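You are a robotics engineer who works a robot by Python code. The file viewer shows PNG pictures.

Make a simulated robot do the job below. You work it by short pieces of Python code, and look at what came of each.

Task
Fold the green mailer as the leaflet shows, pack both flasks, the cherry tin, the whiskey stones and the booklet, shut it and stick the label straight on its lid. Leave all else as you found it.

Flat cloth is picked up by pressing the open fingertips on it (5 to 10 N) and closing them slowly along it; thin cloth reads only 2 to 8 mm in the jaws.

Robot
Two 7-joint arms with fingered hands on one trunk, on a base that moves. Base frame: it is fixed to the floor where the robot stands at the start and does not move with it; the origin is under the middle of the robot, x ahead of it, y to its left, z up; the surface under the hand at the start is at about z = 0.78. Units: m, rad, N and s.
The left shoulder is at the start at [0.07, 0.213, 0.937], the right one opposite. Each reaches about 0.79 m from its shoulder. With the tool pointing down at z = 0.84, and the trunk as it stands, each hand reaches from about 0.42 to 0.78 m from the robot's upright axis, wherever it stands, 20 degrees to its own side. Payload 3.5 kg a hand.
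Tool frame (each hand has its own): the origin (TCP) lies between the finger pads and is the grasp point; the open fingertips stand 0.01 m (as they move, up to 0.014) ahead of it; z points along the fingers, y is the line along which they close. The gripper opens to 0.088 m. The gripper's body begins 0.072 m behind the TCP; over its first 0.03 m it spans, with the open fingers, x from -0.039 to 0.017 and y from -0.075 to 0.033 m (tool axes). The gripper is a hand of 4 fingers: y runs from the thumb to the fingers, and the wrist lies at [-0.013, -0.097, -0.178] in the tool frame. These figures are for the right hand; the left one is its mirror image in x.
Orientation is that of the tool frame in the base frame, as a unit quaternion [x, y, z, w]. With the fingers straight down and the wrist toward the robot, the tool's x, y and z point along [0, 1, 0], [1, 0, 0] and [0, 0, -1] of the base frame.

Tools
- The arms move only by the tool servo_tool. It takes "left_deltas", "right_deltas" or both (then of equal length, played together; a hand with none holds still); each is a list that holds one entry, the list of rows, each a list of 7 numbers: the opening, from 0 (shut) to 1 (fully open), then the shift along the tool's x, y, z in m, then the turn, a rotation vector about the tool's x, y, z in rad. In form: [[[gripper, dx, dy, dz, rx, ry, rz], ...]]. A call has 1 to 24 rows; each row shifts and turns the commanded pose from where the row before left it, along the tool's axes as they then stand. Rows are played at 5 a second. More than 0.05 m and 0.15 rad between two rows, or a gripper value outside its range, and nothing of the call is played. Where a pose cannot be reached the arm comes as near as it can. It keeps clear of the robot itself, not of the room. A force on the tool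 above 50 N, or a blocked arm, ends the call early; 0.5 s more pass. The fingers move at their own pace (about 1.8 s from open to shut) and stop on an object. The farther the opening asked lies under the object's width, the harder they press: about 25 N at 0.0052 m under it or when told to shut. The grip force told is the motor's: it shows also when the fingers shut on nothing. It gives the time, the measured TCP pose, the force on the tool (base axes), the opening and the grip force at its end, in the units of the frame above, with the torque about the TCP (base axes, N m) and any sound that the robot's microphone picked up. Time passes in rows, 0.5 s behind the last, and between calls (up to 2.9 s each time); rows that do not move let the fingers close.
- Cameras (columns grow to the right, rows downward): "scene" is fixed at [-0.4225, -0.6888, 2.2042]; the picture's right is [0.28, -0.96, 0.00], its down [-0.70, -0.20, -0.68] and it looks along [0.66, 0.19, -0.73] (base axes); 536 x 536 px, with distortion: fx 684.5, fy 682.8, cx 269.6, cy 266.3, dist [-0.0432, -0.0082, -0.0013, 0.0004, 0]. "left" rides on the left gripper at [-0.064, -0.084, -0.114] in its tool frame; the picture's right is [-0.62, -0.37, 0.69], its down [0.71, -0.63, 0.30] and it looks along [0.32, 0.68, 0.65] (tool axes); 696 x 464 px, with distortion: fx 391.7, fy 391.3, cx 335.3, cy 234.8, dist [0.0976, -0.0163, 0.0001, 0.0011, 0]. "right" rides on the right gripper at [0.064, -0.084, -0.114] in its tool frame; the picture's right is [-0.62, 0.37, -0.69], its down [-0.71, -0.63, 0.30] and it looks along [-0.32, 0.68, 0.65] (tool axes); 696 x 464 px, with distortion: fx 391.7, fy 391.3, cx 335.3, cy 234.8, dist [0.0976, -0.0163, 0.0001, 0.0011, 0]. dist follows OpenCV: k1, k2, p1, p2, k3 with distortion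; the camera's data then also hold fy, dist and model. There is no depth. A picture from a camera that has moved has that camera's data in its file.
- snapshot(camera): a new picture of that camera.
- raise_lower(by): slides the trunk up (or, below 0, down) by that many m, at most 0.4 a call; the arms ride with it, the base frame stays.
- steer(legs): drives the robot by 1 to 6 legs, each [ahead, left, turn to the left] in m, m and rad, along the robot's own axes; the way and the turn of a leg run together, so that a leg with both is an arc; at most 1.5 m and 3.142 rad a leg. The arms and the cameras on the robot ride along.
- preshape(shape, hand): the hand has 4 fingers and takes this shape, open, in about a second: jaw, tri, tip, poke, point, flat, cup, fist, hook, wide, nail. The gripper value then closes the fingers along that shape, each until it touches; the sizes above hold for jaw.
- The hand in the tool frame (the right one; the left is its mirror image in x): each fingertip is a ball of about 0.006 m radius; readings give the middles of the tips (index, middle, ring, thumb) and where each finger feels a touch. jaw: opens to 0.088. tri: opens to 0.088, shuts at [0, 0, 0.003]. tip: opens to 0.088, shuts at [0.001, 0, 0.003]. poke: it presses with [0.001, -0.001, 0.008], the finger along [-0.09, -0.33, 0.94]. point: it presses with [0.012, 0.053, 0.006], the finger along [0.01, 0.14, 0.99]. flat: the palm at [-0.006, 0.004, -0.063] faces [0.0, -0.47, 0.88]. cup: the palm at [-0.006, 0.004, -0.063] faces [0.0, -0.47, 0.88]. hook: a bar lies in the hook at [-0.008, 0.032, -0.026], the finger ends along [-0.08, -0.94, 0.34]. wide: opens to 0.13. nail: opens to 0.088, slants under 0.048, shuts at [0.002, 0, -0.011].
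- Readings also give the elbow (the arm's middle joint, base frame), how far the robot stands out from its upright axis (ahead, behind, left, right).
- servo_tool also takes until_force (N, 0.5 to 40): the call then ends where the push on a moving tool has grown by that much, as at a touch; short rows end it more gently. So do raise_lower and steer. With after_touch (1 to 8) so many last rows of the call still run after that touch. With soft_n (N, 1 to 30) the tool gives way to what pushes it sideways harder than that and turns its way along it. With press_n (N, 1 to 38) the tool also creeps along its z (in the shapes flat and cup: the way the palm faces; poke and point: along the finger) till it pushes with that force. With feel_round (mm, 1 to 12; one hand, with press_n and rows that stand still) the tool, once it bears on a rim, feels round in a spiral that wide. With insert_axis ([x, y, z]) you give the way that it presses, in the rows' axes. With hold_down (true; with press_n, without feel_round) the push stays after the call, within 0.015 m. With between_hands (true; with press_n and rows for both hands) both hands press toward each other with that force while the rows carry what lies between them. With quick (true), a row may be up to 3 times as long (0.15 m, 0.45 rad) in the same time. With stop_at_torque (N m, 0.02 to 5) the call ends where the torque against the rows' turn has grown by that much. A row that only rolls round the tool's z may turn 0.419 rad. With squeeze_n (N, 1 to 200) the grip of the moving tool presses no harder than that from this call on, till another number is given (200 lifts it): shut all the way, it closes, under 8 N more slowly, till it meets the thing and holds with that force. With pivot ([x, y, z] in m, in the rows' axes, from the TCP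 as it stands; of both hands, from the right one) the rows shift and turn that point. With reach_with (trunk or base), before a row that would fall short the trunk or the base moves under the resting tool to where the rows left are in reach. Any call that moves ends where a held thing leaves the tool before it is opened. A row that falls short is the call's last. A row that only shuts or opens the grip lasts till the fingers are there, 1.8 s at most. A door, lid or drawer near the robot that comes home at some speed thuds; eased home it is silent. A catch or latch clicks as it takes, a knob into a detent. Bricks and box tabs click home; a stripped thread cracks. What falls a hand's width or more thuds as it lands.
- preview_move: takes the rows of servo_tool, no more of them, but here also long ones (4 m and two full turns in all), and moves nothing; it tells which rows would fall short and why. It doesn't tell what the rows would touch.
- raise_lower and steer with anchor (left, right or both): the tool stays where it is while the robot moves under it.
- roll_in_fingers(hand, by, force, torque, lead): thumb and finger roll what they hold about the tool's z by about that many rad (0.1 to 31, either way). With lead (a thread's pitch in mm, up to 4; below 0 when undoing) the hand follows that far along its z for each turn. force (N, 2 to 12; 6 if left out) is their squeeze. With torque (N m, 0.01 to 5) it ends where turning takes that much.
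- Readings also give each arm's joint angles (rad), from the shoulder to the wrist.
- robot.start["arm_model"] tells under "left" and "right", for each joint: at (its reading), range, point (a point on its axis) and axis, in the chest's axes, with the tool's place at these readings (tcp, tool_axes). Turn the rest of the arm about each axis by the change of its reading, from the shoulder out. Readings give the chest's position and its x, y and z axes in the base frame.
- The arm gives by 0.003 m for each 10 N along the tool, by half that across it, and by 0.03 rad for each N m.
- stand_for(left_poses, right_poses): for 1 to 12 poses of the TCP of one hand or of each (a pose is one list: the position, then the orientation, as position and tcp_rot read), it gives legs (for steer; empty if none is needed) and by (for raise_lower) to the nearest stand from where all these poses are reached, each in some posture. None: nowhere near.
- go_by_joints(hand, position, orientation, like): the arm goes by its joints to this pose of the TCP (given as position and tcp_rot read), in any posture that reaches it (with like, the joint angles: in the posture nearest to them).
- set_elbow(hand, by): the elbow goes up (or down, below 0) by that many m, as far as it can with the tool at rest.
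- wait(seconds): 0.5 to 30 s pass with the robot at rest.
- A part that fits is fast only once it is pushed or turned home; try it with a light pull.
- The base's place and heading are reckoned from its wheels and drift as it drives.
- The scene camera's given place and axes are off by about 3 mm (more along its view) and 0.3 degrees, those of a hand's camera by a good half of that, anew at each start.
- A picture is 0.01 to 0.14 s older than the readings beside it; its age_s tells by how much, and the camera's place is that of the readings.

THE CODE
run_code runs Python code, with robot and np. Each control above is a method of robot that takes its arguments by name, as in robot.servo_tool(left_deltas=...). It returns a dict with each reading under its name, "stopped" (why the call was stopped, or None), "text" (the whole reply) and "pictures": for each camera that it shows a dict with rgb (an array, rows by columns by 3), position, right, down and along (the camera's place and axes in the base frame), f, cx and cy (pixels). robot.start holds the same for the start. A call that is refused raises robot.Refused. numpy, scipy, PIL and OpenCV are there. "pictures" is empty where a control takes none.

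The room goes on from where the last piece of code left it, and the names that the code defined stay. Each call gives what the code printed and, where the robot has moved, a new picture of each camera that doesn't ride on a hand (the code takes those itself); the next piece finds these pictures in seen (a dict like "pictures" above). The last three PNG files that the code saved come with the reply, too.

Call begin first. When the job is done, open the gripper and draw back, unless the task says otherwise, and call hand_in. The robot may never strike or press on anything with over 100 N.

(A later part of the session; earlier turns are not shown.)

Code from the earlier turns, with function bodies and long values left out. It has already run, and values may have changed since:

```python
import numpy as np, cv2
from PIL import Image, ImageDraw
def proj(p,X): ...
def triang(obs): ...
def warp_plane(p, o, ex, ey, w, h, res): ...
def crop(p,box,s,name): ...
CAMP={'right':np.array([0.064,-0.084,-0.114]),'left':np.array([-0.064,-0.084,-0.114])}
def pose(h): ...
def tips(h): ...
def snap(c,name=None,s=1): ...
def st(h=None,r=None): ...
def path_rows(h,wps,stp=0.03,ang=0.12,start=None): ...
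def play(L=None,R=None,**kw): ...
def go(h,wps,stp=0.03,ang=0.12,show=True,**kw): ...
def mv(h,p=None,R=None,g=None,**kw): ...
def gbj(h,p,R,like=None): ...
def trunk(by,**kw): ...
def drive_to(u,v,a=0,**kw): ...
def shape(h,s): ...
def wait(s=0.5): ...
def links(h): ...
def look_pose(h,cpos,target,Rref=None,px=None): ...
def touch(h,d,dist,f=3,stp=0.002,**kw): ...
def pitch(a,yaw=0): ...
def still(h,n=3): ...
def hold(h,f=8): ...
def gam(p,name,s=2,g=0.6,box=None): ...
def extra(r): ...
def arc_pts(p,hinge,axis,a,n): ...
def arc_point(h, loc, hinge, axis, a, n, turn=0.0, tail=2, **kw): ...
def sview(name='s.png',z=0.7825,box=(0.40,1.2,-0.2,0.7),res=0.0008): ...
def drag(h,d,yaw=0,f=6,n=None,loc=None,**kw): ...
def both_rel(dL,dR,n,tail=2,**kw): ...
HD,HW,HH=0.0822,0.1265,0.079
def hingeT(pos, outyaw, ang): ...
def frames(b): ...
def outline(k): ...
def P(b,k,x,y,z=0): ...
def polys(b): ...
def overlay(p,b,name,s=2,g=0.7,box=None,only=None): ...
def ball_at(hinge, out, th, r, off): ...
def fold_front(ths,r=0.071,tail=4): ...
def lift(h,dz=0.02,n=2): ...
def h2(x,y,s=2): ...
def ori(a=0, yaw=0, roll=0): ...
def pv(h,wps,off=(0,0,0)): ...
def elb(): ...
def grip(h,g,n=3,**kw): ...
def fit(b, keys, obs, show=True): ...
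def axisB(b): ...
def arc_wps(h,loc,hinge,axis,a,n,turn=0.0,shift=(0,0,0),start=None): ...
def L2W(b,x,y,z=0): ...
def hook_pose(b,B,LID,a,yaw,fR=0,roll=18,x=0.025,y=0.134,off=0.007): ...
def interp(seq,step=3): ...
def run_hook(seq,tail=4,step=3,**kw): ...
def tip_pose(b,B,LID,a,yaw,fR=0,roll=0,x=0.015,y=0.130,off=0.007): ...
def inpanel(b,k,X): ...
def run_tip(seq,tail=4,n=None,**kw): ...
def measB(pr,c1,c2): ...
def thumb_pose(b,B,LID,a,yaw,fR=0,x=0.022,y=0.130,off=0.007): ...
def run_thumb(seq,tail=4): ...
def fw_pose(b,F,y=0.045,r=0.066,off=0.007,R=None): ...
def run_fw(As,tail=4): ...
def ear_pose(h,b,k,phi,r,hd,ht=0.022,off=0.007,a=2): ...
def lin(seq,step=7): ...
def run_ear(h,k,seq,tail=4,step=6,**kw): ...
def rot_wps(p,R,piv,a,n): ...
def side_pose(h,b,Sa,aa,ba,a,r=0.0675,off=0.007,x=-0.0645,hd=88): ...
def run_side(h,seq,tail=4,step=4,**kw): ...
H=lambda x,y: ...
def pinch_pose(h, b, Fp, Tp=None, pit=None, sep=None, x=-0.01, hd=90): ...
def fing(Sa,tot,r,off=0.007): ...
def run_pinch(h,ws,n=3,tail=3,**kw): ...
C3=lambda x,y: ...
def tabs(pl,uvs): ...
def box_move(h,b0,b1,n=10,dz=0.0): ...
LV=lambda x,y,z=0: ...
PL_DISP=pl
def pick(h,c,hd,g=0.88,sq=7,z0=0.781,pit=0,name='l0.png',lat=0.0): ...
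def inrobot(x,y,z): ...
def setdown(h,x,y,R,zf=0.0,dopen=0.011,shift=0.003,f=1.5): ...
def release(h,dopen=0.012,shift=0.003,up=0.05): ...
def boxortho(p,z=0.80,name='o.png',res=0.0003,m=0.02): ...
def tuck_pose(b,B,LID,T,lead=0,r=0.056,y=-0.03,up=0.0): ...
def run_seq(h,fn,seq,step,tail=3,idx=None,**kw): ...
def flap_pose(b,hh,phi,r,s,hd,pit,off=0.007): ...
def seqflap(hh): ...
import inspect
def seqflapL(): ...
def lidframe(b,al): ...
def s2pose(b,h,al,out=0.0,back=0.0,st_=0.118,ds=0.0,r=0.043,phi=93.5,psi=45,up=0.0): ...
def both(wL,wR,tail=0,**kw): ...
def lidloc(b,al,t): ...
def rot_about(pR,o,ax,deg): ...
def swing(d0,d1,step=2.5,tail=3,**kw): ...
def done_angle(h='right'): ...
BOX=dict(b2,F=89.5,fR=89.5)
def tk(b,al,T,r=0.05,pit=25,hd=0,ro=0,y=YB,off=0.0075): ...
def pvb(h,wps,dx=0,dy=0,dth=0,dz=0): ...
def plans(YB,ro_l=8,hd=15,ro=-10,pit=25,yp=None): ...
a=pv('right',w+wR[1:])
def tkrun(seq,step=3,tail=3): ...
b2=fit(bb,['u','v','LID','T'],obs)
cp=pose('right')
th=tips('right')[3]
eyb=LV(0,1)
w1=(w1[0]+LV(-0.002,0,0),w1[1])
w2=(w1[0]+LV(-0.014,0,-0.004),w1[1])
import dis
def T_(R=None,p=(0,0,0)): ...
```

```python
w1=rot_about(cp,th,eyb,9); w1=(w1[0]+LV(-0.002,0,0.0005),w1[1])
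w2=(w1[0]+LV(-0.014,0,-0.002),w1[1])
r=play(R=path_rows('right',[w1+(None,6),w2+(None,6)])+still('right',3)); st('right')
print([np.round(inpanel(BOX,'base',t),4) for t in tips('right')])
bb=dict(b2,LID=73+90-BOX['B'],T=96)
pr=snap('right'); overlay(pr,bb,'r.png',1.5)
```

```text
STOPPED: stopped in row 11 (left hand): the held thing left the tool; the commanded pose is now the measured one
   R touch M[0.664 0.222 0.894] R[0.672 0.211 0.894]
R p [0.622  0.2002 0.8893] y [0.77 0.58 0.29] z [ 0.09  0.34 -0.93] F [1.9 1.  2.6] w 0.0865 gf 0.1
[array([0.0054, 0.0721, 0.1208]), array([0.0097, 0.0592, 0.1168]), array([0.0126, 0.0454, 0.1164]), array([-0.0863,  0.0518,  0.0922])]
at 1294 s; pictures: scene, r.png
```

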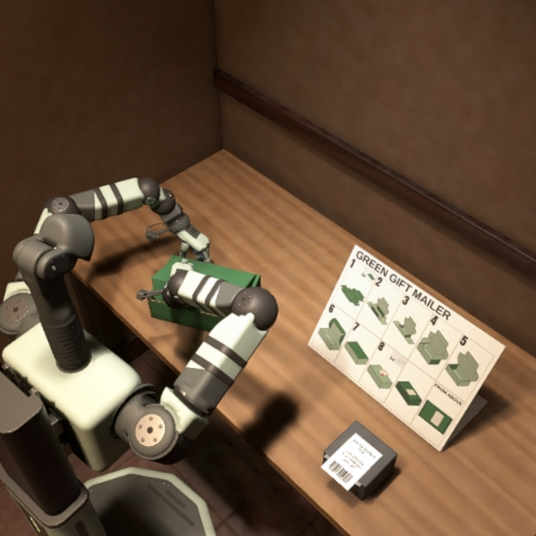

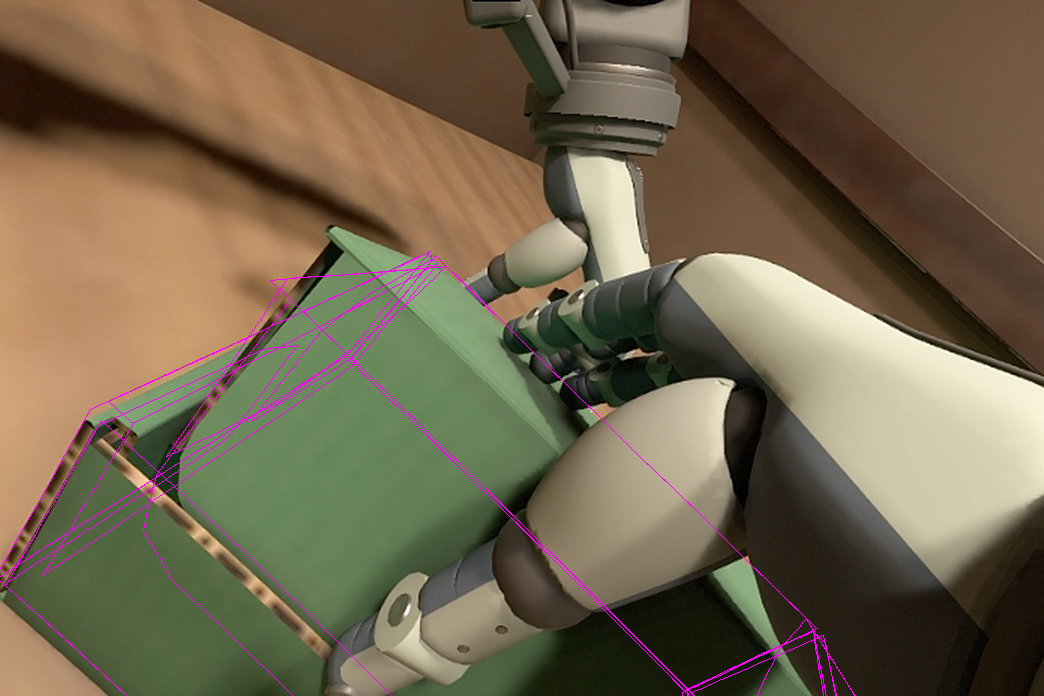

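```python
cp=pose('right')
w=[(cp[0]+LV(-0.012,0,-0.003),cp[1],None,4),(cp[0]+LV(-0.018,0,-0.016),cp[1],None,6)]
r=play(R=path_rows('right',w)+still('right',3)); st('right')
print([np.round(inpanel(BOX,'base',t),4) for t in tips('right')])
bb=dict(b2,LID=79+90-BOX['B'],T=93)
pr=snap('right'); overlay(pr,bb,'r.png',1.5)
```

```text
L mF [ 0.11 -0.23 -0.25] | R mF [1.74 0.69 2.9 ] | R touch M[0.652 0.214 0.877]
R p [0.605  0.1909 0.873 ] y [0.77 0.58 0.29] z [ 0.09  0.34 -0.93] F [1.5 1.1 3.3] w 0.0864 gf 0.2
[array([-0.0139,  0.0716,  0.1045]), array([-0.0096,  0.0587,  0.1005]), array([-0.0072,  0.0459,  0.1001]), array([-0.1056,  0.0513,  0.0759])]
at 1297 s; pictures: scene, r.png
```

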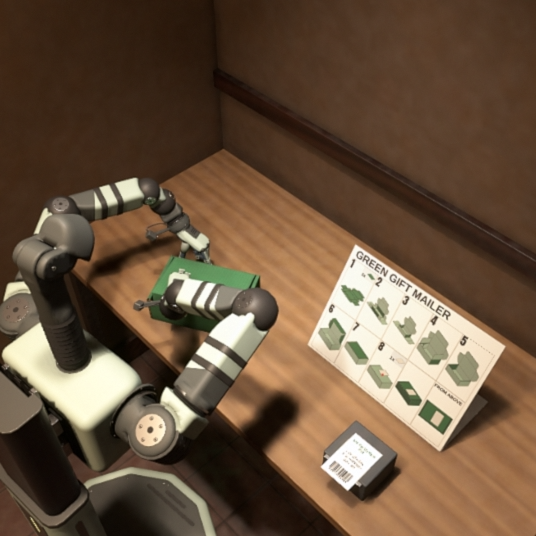

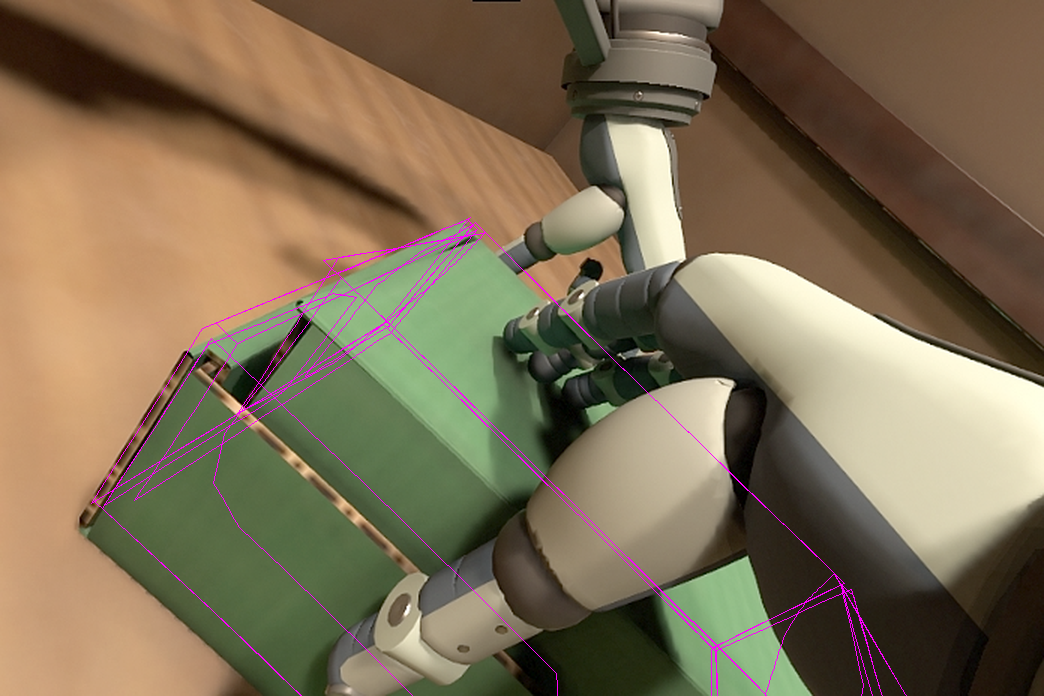

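```python
cp=pose('right')
w=[(cp[0]+LV(0,0,0.012),cp[1]),(cp[0]+LV(-0.04,-0.03,0.022),cp[1])]
a=pv('right',w+[(w[1][0]+LV(0,0,-0.04),cp[1])]); print(a)
if a.startswith('every'):
    go('right',w,stp=0.01)
    pr=snap('right'); overlay(pr,bb,'r0.png',1.5)
    touch('right',[0,0,-1],0.042,7,stp=0.002)
    print([np.round(inpanel(BOX,'base',t),4) for t in tips('right')])
    bb=dict(b2,LID=90+90-BOX['B'],T=90)
    pr=snap('right'); overlay(pr,bb,'r.png',1.5)
```

```text
every row is in reach
R p [0.5837 0.1454 0.894 ] y [0.77 0.58 0.29] z [ 0.09  0.35 -0.93] F [ 0.7  0.9 -0.4] w 0.086 gf 0.2
   R touch M[0.632 0.169 0.857]
R p [0.5829 0.1447 0.8533] y [0.76 0.58 0.29] z [ 0.1   0.35 -0.93] F [-1.2 -1.7  6.6] w 0.0857 gf 0.0
[array([-0.0548,  0.0407,  0.0851]), array([-0.0502,  0.0283,  0.0817]), array([-0.0479,  0.015 ,  0.0807]), array([-0.1463,  0.0202,  0.0559])]
at 1305 s; pictures: scene, r0.png, r.png
```

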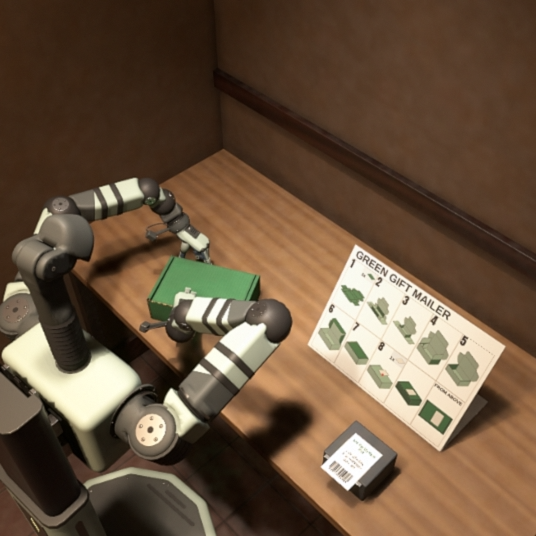

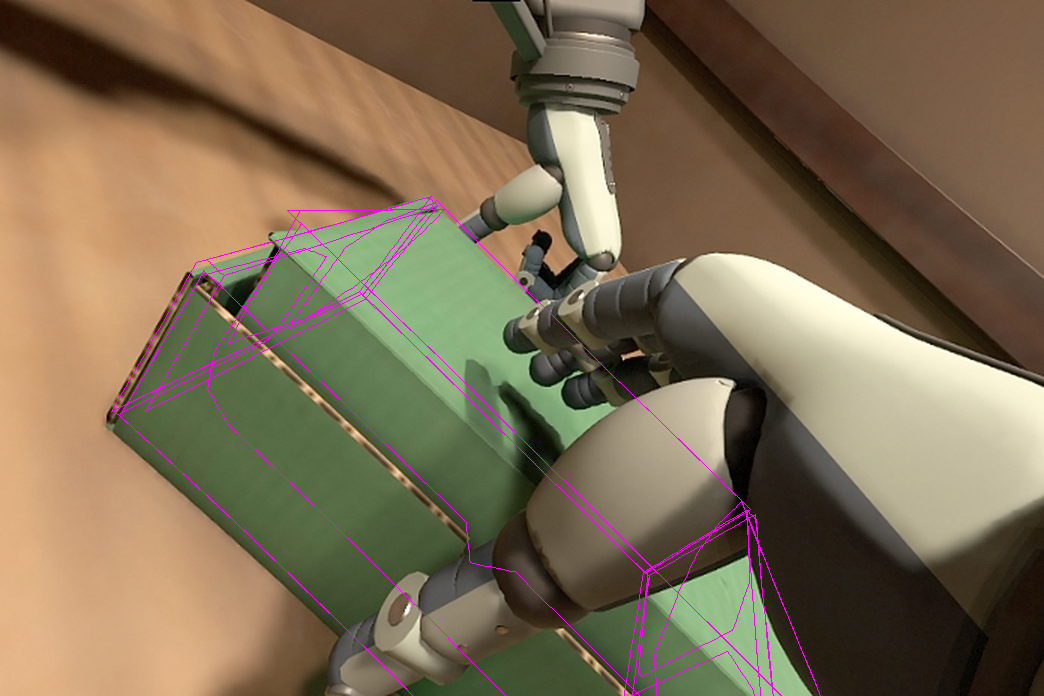

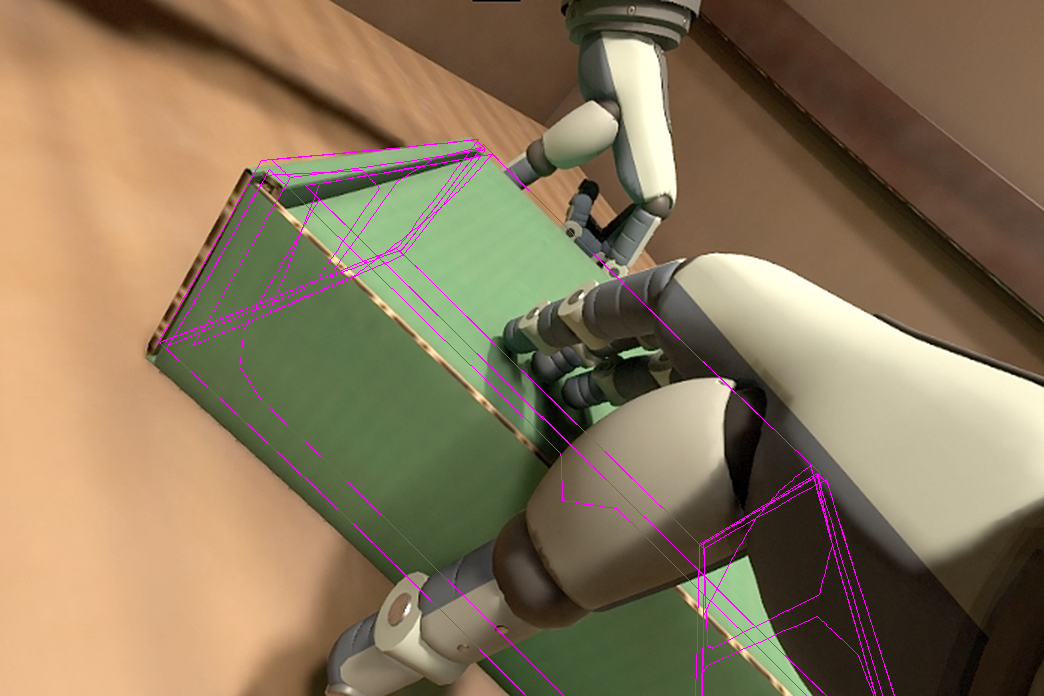

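```python
cp=pose('right')
go('right',[(cp[0]+LV(0,0,0.03),cp[1])],stp=0.005)
cp=pose('right'); 
pr0=snap('right'); overlay(pr0,bb,'r0.png',1.5)
pL,RL=pose('left')
go('left',[(pL+LV(0.02,0,0.0),RL),(pL+LV(0.02,0.02,0.07),RL),(P(BOX,'base',0.03,0.20,0.15),ori(0,BOX['yaw']-80,5))],stp=0.02)
wait(3)
pl=snap('left'); overlay(pl,bb,'l.png',1.5); pr=snap('right','r.png')
```

```text
R p [0.5833 0.1452 0.883 ] y [0.77 0.58 0.28] z [ 0.09  0.34 -0.93] F [0.1 0.5 0.2] w 0.0865 gf 0.1
L p [0.619  0.3554 0.9304] y [ 0.6 -0.8  0. ] z [-0.06 -0.05 -1.  ] F [0.3 0.9 0.2] w 0.0795 gf 0.1
   L mF [-0.05 -0.09  0.04] | R mF [-0.02  0.05  0.03]
at 1312 s; pictures: scene, r0.png, l.png, r.png
```

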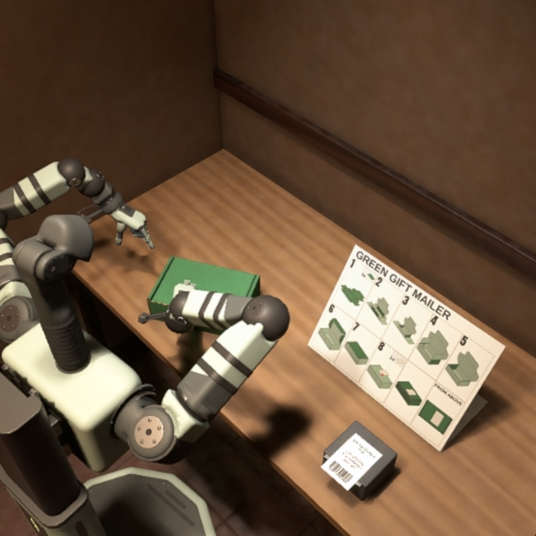

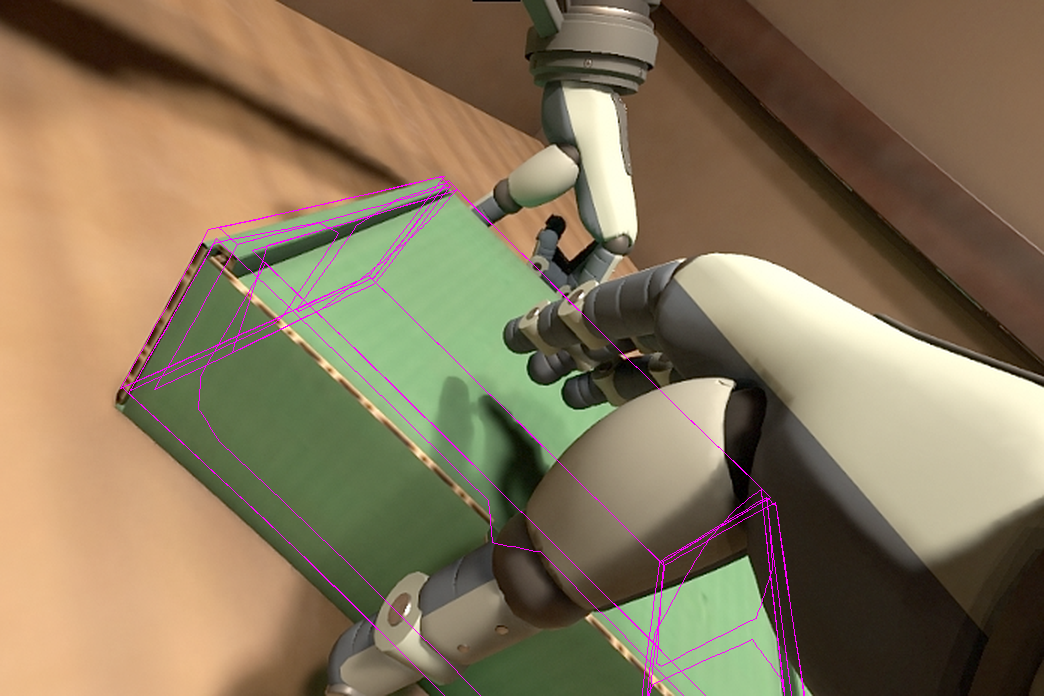

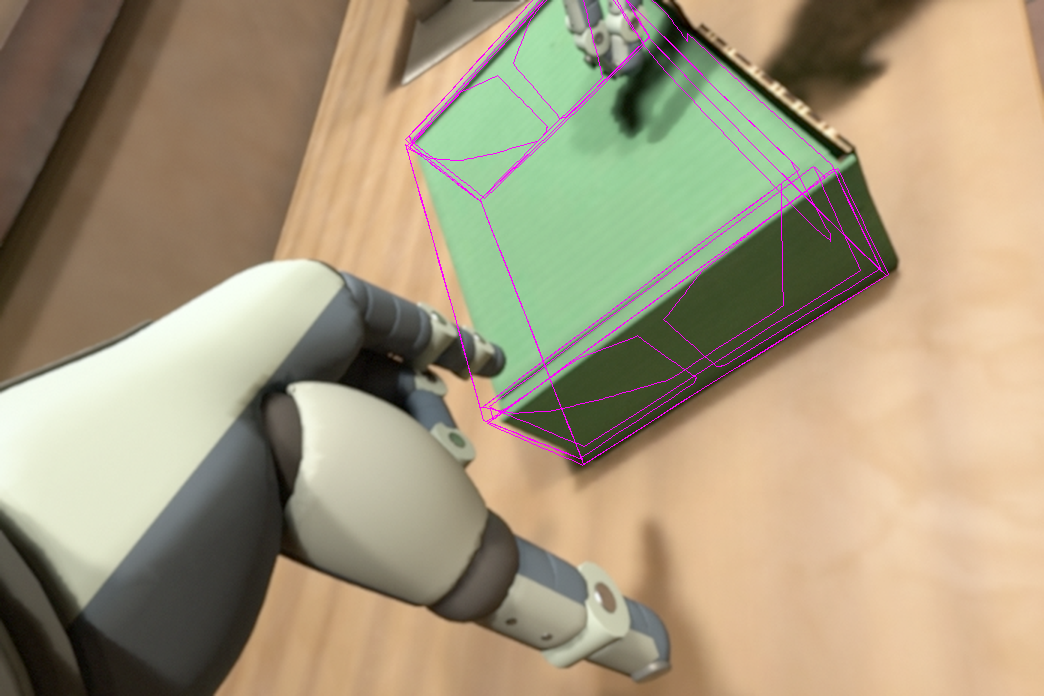

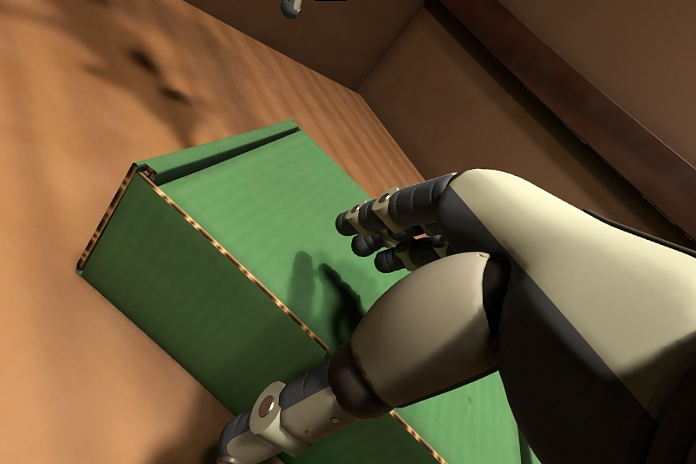

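```python
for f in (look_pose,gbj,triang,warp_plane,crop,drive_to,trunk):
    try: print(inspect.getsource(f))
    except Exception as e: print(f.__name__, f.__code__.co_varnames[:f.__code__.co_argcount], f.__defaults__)
obs=[(pl,'base',(HD,HW),H(587,462)),(pl,'base',(-HD,HW),H(899,268)),(pl,'SL',(0.0795,0.083),H(503,420)),(pl,'SL',(0.0795,-0.083),H(855,154)),(pl,'SR',(0.0795,-0.083),H(408,147))]
print(inpanel(BOX,'base',P(BOX,'SL',0.0795,0.083)),inpanel(BOX,'base',P(BOX,'SR',0.0795,0.083)))
Image.fromarray(PL_DISP['rgb']).save('d.png')
```

```text
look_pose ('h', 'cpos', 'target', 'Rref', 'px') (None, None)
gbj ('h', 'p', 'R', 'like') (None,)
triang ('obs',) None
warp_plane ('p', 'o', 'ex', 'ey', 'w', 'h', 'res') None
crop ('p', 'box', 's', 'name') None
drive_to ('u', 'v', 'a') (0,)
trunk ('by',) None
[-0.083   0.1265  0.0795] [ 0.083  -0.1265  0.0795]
at 1312 s; pictures: d.png
```

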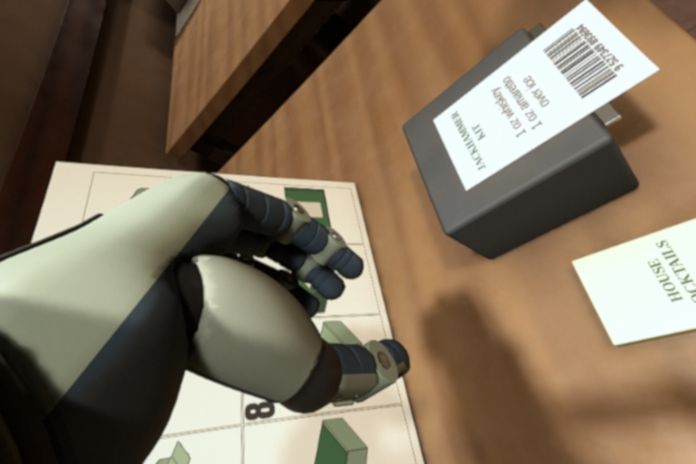

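```python
obs=[(pl,'base',(HD,HW),H(587,462)),(pl,'base',(-HD,HW),H(899,268)),(pl,'SL',(0.0795,-0.083),H(503,420)),(pl,'SL',(0.0795,0.083),H(855,154)),(pl,'SR',(0.0795,0.083),H(408,147))]
BOX=fit(dict(bb,LID=91.5,B=90,T=90,F=89),['u','v','yaw'],obs)
pR,RR=pose('right'); pL,RL=pose('left')
wr=[(pR+np.array([0,0,0.05]),RR),(np.array([0.62,-0.12,1.0]),ori(20,10))]
wl=[(np.array([0.58,0.33,1.0]),ori(0,-30))]
a=pv('right',wr); b=pv('left',wl); print(a,b)
if a.startswith('every') and b.startswith('every'):
    go('right',wr); go('left',wl); elb(); print(links('right'))
```

```text
{'u': 0.6842, 'v': 0.1666, 'yaw': 28.5737} res [ 4.7  1.1  0.4 -1.7 -3.6  1.6 -1.   0.4 -1.3 -3.2]
right hand would fall short: row 2 (row 2: joint 4 at its end (1 is at the shoulder); short by 0.127 m and 0.262 rad; the last pose is in reach with the trunk moved by -0.05 m; with reach_with the robot looks for a place from whic every row is in reach
at 1312 s; pictures: scene
```

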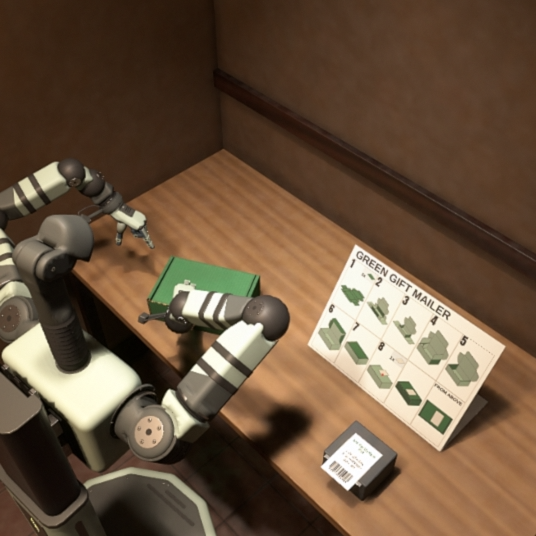

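```python
go('right',wr[:1]); go('left',wl)
drive_to(0.04,-0.10,0)
st('left'); st('right'); elb(); print(links('right')); print(robot.start['right_joint angles'])
```

```text
R p [0.5849 0.1455 0.932 ] y [0.76 0.58 0.28] z [ 0.09  0.34 -0.93] F [ 0.2 -0.2  0.7] w 0.0865 gf 0.0
L p [0.5786 0.3304 1.0036] y [ 0.87 -0.5   0.  ] z [-0. -0. -1.] F [ 0.2  0.6 -0.2] w 0.0795 gf 0.0
base [ 0.0389 -0.0963 -0.1532]
L p [0.4538 0.19   1.0027] y [ 0.82 -0.57  0.  ] z [-0.   -0.01 -1.  ] F [ 0.1 -0.   1. ] w 0.0795 gf 0.1
R p [0.443  0.0041 0.932 ] y [0.81 0.51 0.28] z [ 0.12  0.33 -0.94] F [ 0.   0.1 -0.4] w 0.0865 gf 0.0
elbows [0.178 0.391 1.124] [ 0.352 -0.357  1.208]
[[ 0.1107 -0.2423  1.0477]
 [ 0.1107 -0.3098  1.0478]
 [ 0.1808 -0.3318  1.097 ]
 [ 0.3547 -0.356   1.2096]
 [ 0.3342 -0.148   1.1307]
 [ 0.3488 -0.1153  1.0678]
 [ 0.3809 -0.0837  1.0363]]
[2.964, 0.501, 0.668, 2.227, 0.822, -0.246, -0.051]
at 1317 s; pictures: scene
```

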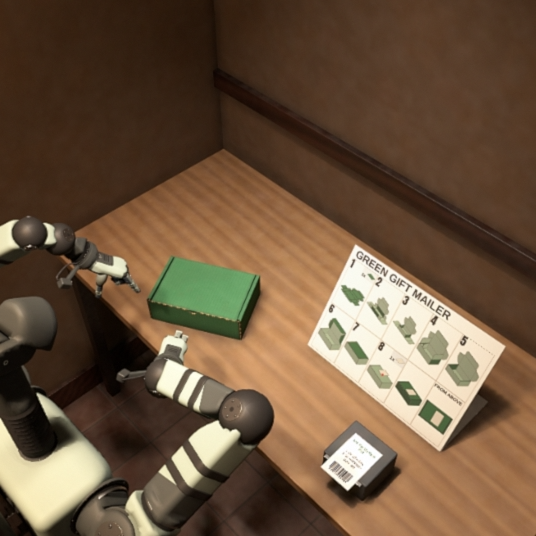

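```python
LAB=np.array([0.57,-0.435,0.865])
for pR_,RR_ in [(np.array([0.56,-0.47,0.97]),ori(-15,-10)),(np.array([0.56,-0.50,0.97]),ori(-20,0)),(np.array([0.55,-0.48,0.98]),ori(-10,-20))]:
    c=pR_+RR_.apply(CAMP['right']); Rc=np.array([[-0.62,0.37,-0.69],[-0.71,-0.63,0.30],[-0.32,0.68,0.65]])
    q=Rc@RR_.inv().apply(LAB-c); print(np.round(c,3),335+391*q[0]/q[2],235+391*q[1]/q[2],q[2])
pA,RA_=look_pose('right',np.array([0.47,-0.40,1.06]),LAB,ori(0,0),(220,200)); print(pA,RA_.apply([0,1,0]),RA_.apply([0,0,1]))
w=[(np.array([0.53,-0.20,0.97]),ori(0,10)),(pA,RA_)]
print(pv('right',w))
```

```text
[ 0.52  -0.398  1.102] 182.55906331484678 255.2671976980451 0.226360799034362
[ 0.52  -0.436  1.106] 165.12255604453907 201.07845286730898 0.22362103849181833
[ 0.513 -0.398  1.107] 148.30338022539595 254.01707194013622 0.22506791773481943
[ 0.5289 -0.4755  0.9376] [ 0.9828 -0.0666 -0.1725] [-0.1761 -0.0534 -0.9829]
every row is in reach
at 1317 s; pictures: scene
```

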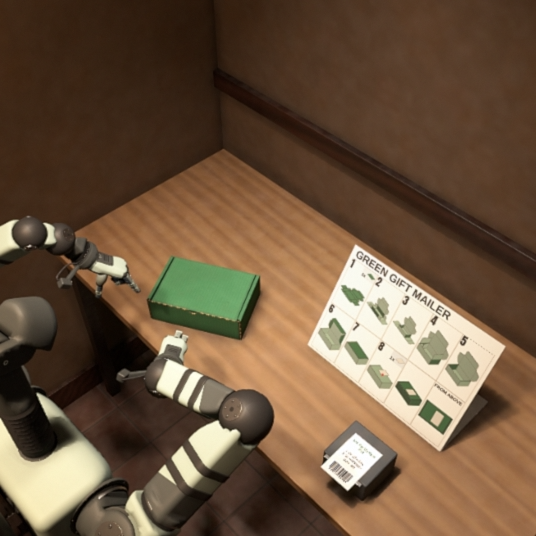

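```python
go('right',w[:1]); prM=snap('right','m.png')
go('right',w[1:]); elb()
prA=snap('right'); Image.fromarray(prA['rgb']).resize((1044,696),Image.LANCZOS).save('a.png')
```

```text
R p [ 0.5287 -0.1996  0.968 ] y [ 0.99  0.17 -0.  ] z [-0.  0. -1.] F [-0.1  0.1  0.5] w 0.0865 gf 0.0
R p [ 0.5297 -0.477   0.9362] y [ 0.98 -0.06 -0.17] z [-0.17 -0.05 -0.98] F [-0.3 -0.1  0. ] w 0.0865 gf 0.0
elbows [0.179 0.392 1.123] [ 0.224 -0.554  1.176]
at 1322 s; pictures: scene, m.png, a.png
```

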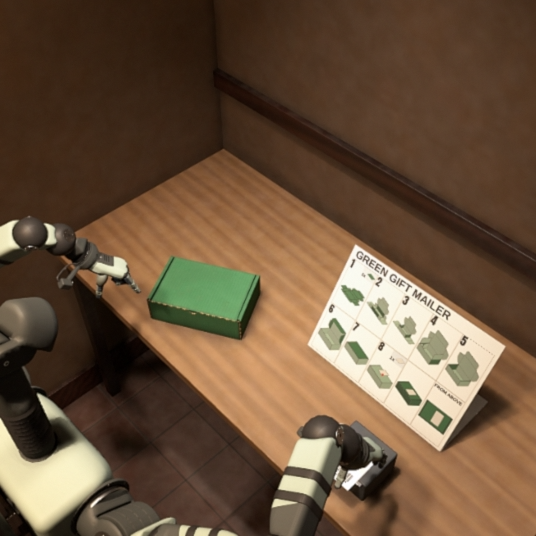

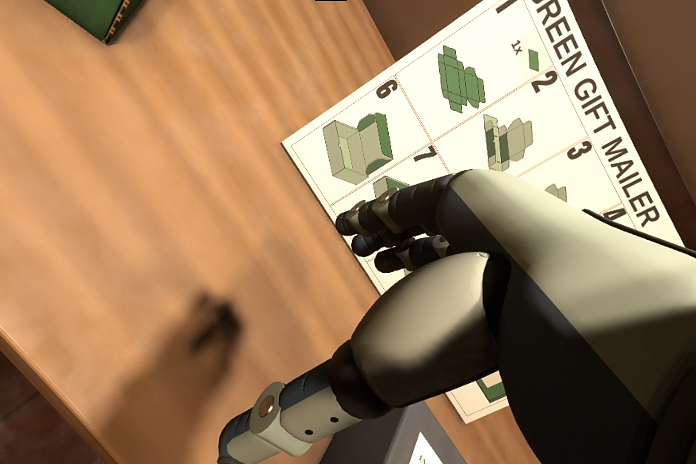

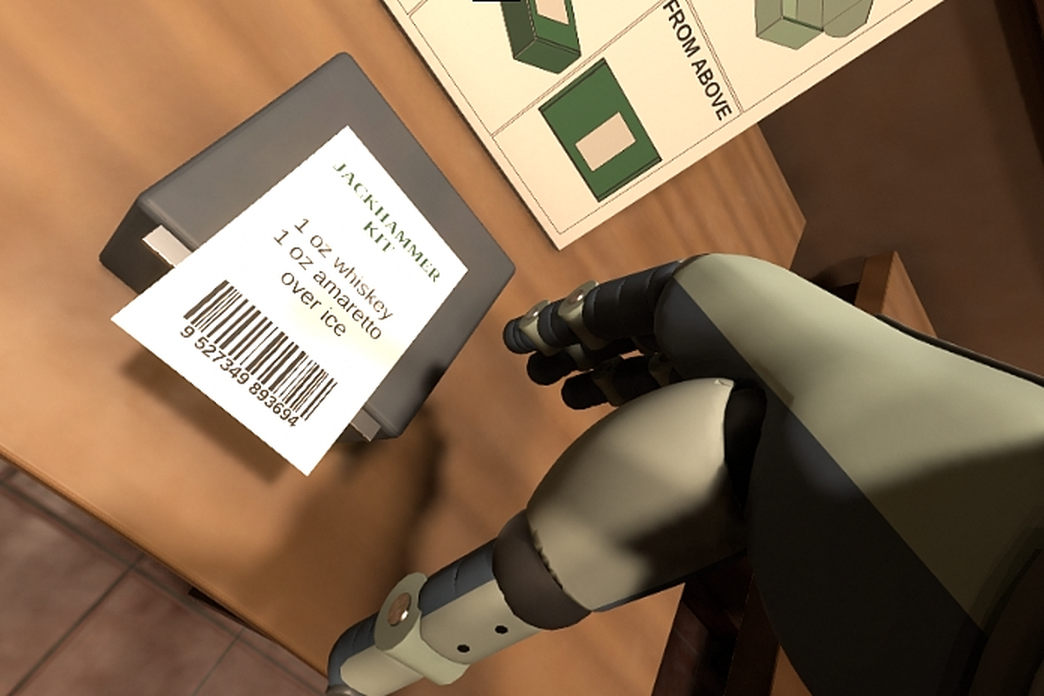

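```python
pB,RB_=look_pose('right',np.array([0.385,-0.40,0.97]),LAB+np.array([-0.01,0,0]),ori(20,0),(220,200)); print(pB,RB_.apply([0,1,0]),RB_.apply([0,0,1]))
tt=[pB+RB_.apply(x) for x in ([0.005,0.05,0.003],[-0.023,0.05,0],[0,-0.05,0])]; print(np.round(tt,3))
print(pv('right',[(pB,RB_)]))
```

```text
[ 0.4996 -0.4771  0.8987] [ 0.9272 -0.0544  0.3706] [ 0.3661 -0.0771 -0.9274]
[[ 0.547 -0.475  0.914]
 [ 0.544 -0.503  0.918]
 [ 0.453 -0.474  0.88 ]]
every row is in reach
at 1322 s; pictures: scene
```

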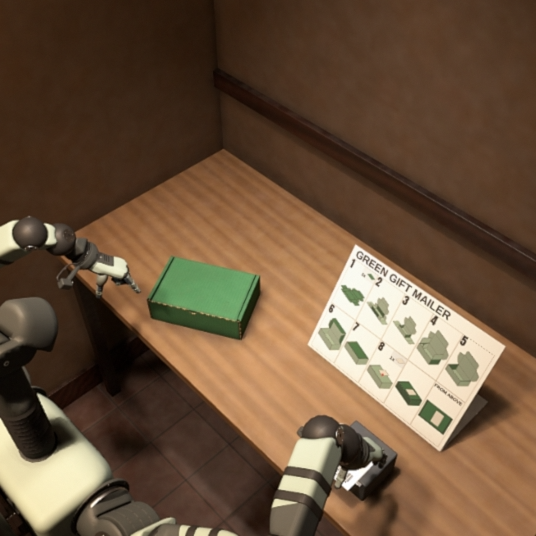

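```python
pB2=pB+np.array([-0.025,0,0.008])
a=pv('right',[(pB2,RB_)]); print(a)
if a.startswith('every'):
    mv('right',pB2,RB_); wait(0.5)
    prB=snap('right'); Image.fromarray(prB['rgb']).resize((1044,696),Image.LANCZOS).save('b.png')
```

```text
every row is in reach
R p [ 0.4743 -0.4774  0.9107] y [ 0.93 -0.06  0.37] z [ 0.36 -0.09 -0.93] F [-0.5  0.1 -1.2] w 0.0865 gf 0.0
   L mF [-0.15  0.    0.28] | R mF [-0.24 -0.08  0.12]
at 1324 s; pictures: scene, b.png
```

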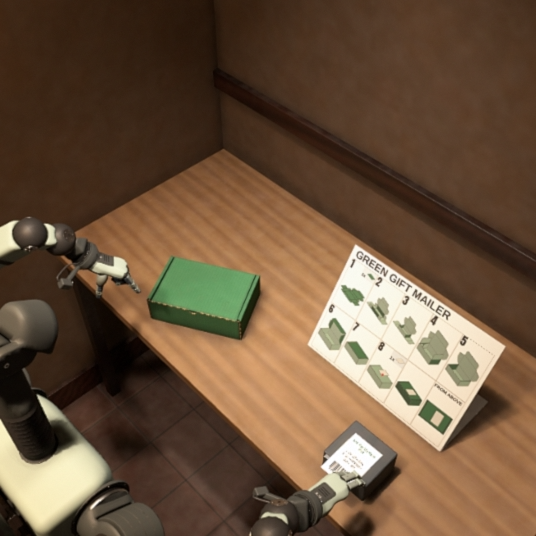

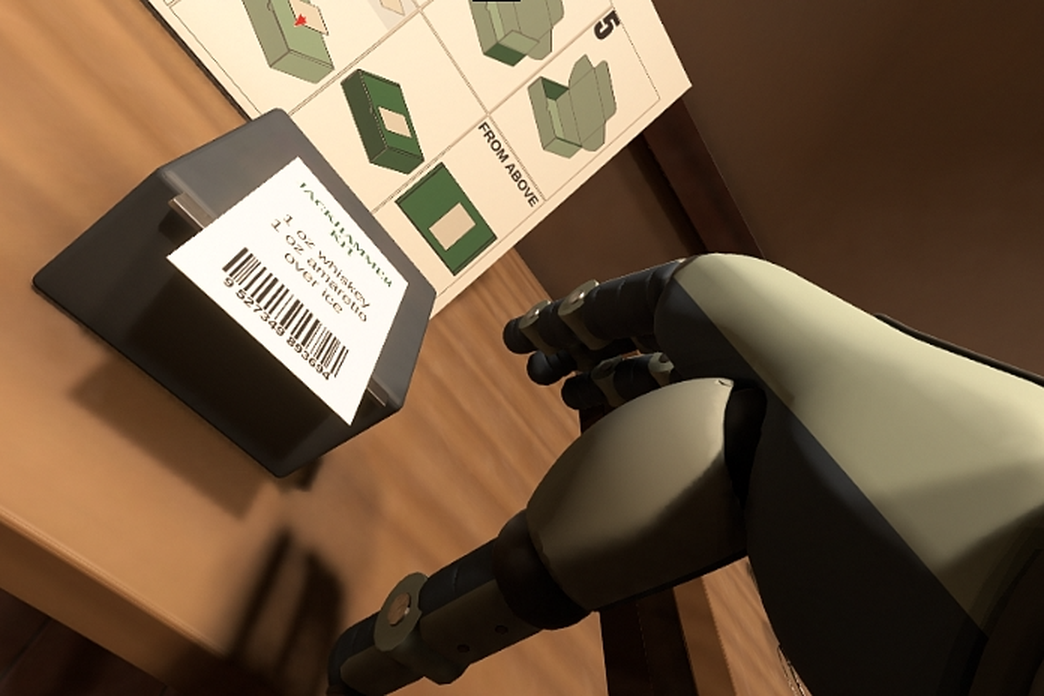

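```python
pts={'NL':((111,319),(166,258)),'NR':((308,475),(350,425)),'FL':((348,126),(298,157)),'FR':((467,270),(408,281)),
     'peelL':((142,239),(169,202)),'peelR':((371,440),(385,405)),'dFL':((343,53),(279,109)),'dFR':((514,268),(436,293)),'dbotL':((100,261),(33,284))}
LC={}
for k,(a,b) in pts.items():
    X=triang([(prA,H(*a)),(prB,H(*b))]); X=X[0] if isinstance(X,tuple) else X; LC[k]=np.array(X); print(k,np.round(X,4),np.round(proj(prA,X)-H(*a),1),np.round(proj(prB,X)-H(*b),1))
for a,b in(('NL','NR'),('FL','FR'),('NL','FL'),('NR','FR')):
    d=LC[b]-LC[a]; print(a,b,round(np.linalg.norm(d),4),np.round(d/np.linalg.norm(d),3))
```

```text
NL [ 0.5212 -0.3973  0.8551] [-0.7 -0.5] [0.6 0.6]
NR [ 0.5213 -0.4736  0.8556] [-0.6 -0.7] [0.8 0.6]
FL [ 0.6364 -0.3975  0.8552] [-0.6 -0.7] [0.5 0.6]
FR [ 0.6339 -0.4725  0.8575] [-0.8 -1. ] [0.9 0.8]
peelL [ 0.5463 -0.3854  0.8522] [-0.7 -0.6] [0.7 0.7]
peelR [ 0.5459 -0.4851  0.8548] [-0.6 -0.7] [0.7 0.5]
dFL [ 0.6608 -0.3767  0.8529] [-0.2 -0.3] [0.2 0.2]
dFR [ 0.6611 -0.4937  0.8534] [-0.1 -0.1] [0.1 0.1]
dbotL [ 0.5543 -0.3774  0.7817] [-0.3 -0.2] [0.3 0.3]
NL NR 0.0763 [ 0.002 -1.     0.007]
FL FR 0.0752 [-0.033 -0.999  0.031]
NL FL 0.1152 [ 1.    -0.001  0.   ]
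NR FR 0.1125 [1.    0.009 0.017]
at 1324 s; pictures: none, as the robot has not moved
```

```python
RP=ori(88,0)
pP=np.array([0.5295,-0.4354,0.8555])
w=[(np.array([0.46,-0.46,0.90]),ori(45,0)),(np.array([0.47,-0.4354,0.865]),RP),(pP+[-0.03,0,0],RP),(pP,RP),(pP+[-0.08,0,0.01],RP),(pP+[-0.08,0,0.08],RP)]
for off in [(0,0,0),(-0.05,0,0),(0,-0.1,0),(0,0,-0.08)]:
    print(off,pv('right',w,off))
```

```text
(0, 0, 0) every row is in reach
(-0.05, 0, 0) every row is in reach
(0, -0.1, 0) right hand would fall short: row 1, 2, 3, 4, 5, 6 (row 1: joint 4 at its end (1 is at the shoulder); short by 0.09 m and 0.314 rad; another posture of the arm reaches the last pose; with reach_with the robot looks for a place from
(0, 0, -0.08) right hand would fall short: row 1, 2 (row 1: joint 4 at its end (1 is at the shoulder); short by 0.031 m and 0.175 rad; another posture of the arm reaches the last pose; with reach_with the robot looks for a place from which the
at 1324 s; pictures: scene
```

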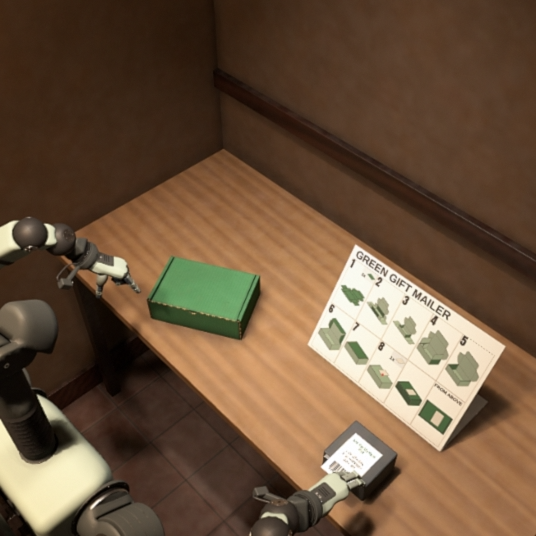

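```python
RP=ori(90,0)
w=[(np.array([0.46,-0.46,0.90]),ori(45,0)),(np.array([0.465,-0.4354,0.865]),RP)]
a=pv('right',w+[(pP,RP)]); print(a)
if a.startswith('every'):
    go('right',w); shape('right','tri'); grip('right',0.3,6)
    mv('right',pP+[-0.035,0,0],RP,stp=0.01)
    p_,R_=pose('right'); print(np.round([R_.inv().apply(t-p_) for t in tips('right')],4)); print(np.round(tips('right'),4)); print(links('right'))
    prC=snap('right'); im=Image.fromarray(prC['rgb']).resize((1044,696),Image.LANCZOS); D=ImageDraw.Draw(im)
    for k in ('NL','NR','peelL','peelR','dbotL'):
        q=(np.array(proj(prC,LC[k]))+0.5)*1.5-0.5; D.ellipse([q[0]-3,q[1]-3,q[0]+3,q[1]+3],outline=(255,0,255))
    im.save('c.png')
```

```text
every row is in reach
R p [ 0.4643 -0.4355  0.8645] y [-0. -0.  1.] z [1. 0. 0.] F [-0.8  1.   0.2] w 0.0865 gf 0.0
   L mF [ 0.14 -0.08  0.08] | R mF [-0.05 -0.12  0.11]
R p [ 0.4643 -0.4355  0.8645] y [-0. -0.  1.] z [1.   0.01 0.  ] F [-0.4  0.5  0.4] w 0.0265 gf 0.1
R p [ 0.4958 -0.4361  0.8549] y [-0.01  0.    1.  ] z [ 1.   -0.    0.01] F [-1.1  0.3  0.2] w 0.0265 gf 0.1
[[ 0.0088  0.0189  0.0029]
 [-0.0069  0.0188  0.0037]
 [-0.0213 -0.0057 -0.0461]
 [ 0.0005 -0.0203  0.0015]]
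[[ 0.4986 -0.4273  0.8738]
 [ 0.4994 -0.443   0.8737]
 [ 0.4497 -0.4573  0.8489]
 [ 0.4975 -0.4356  0.8346]]
[[ 0.1088 -0.2444  1.048 ]
 [ 0.1088 -0.3119  1.0481]
 [ 0.0821 -0.364   0.9817]
 [ 0.045  -0.4814  0.8134]
 [ 0.2495 -0.4252  0.743 ]
 [ 0.3167 -0.4486  0.7561]
 [ 0.3603 -0.4486  0.7896]]
at 1332 s; pictures: scene, c.png
```

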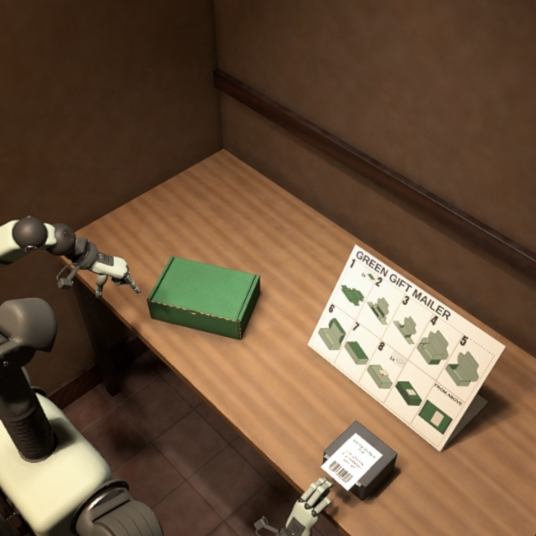

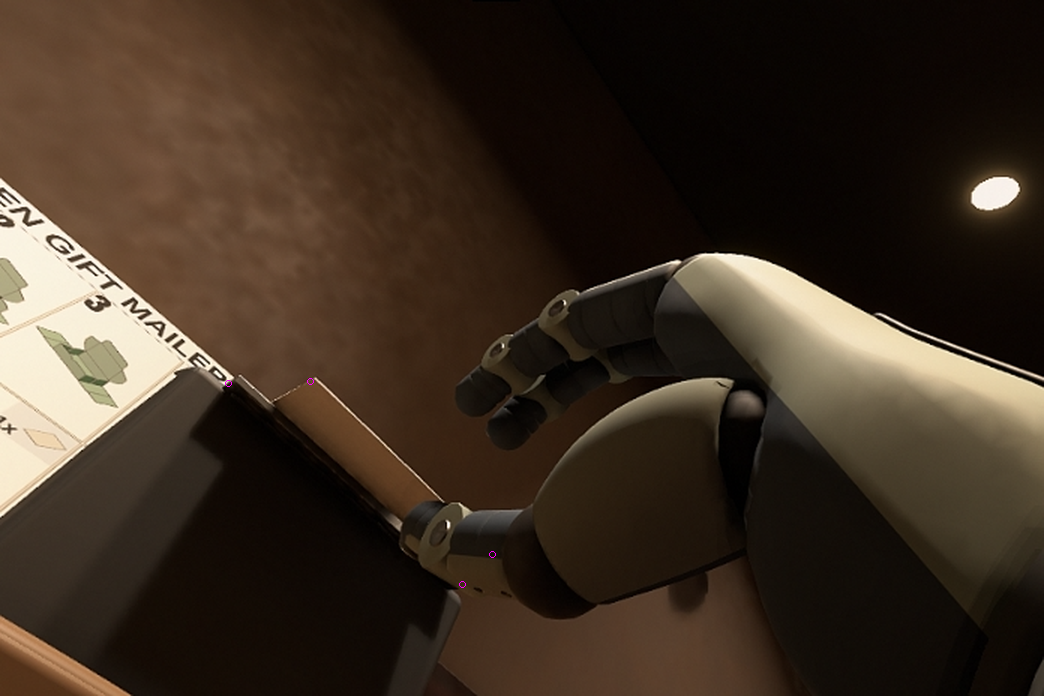

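```python
X=triang([(prA,H(111,319)),(prB,H(166,258)),(prC,H(316,378))]); X=X[0] if isinstance(X,tuple) else X; print(X)
pP=np.array([0.5292,-0.4354,0.8568])
mv('right',pP+[-0.012,0,0],RP,stp=0.005)
mv('right',pP,RP,stp=0.003,until_force=2.5)
print(np.round(tips('right'),4))
prC2=snap('right'); Image.fromarray(prC2['rgb']).resize((1044,696),Image.LANCZOS).save('c.png')
```

```text
[ 0.5205 -0.3974  0.8561]
R p [ 0.5177 -0.436   0.8574] y [0. 0. 1.] z [ 1.  0. -0.] F [-0.  -0.4 -0.7] w 0.0265 gf 0.1
R p [ 0.5282 -0.4347  0.8553] y [0. 0. 1.] z [ 1.   -0.01 -0.  ] F [-0.1 -0.1  0.1] w 0.0265 gf 0.1
[[ 0.5312 -0.4259  0.8742]
 [ 0.5319 -0.4416  0.8741]
 [ 0.4819 -0.4557  0.8498]
 [ 0.5296 -0.4342  0.835 ]]
at 1335 s; pictures: scene, c.png
```

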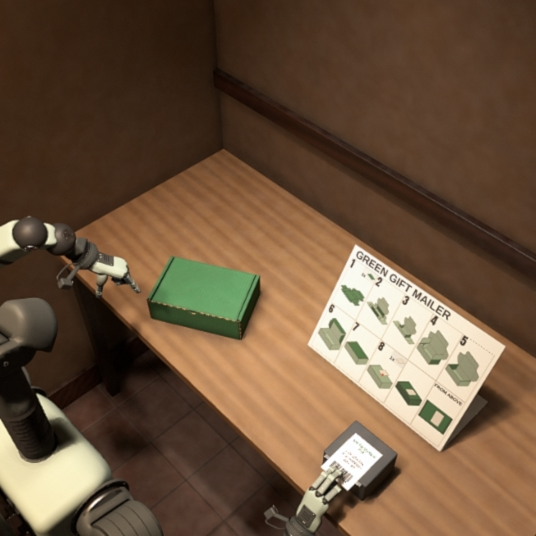

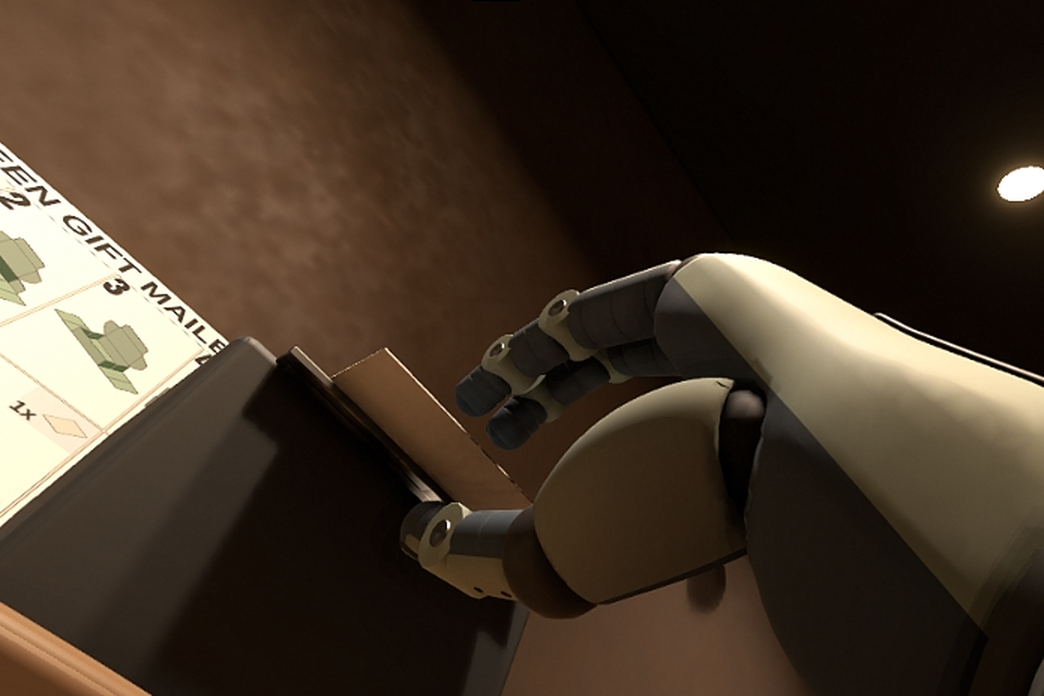

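```python
mv('right',pP+[0.001,0,0.0003],RP,stp=0.001)
grip('right',0.0,8,squeeze_n=12)
print(np.round(tips('right'),4))
prC2=snap('right'); Image.fromarray(prC2['rgb']).resize((1044,696),Image.LANCZOS).save('c.png')
```

```text
R p [ 0.5312 -0.4343  0.8574] y [-0. -0.  1.] z [1.   0.01 0.  ] F [-0.3  0.3 -0.3] w 0.0265 gf 0.1
   L mF [-0.05 -0.05  0.11] | R mF [0.7  0.39 0.12] | R touch I[ 0.534 -0.427  0.856] M[ 0.534 -0.442  0.857] T[ 0.533 -0.434  0.856]
R p [ 0.5312 -0.4341  0.8576] y [ 0. -0.  1.] z [ 1.    0.01 -0.  ] F [2.1 0.2 0.2] w 0.0002 gf 11.8
[[ 0.5337 -0.4265  0.8593]
 [ 0.5338 -0.4421  0.8605]
 [ 0.477  -0.4555  0.8525]
 [ 0.5329 -0.4343  0.8515]]
at 1339 s; pictures: scene, c.png
```

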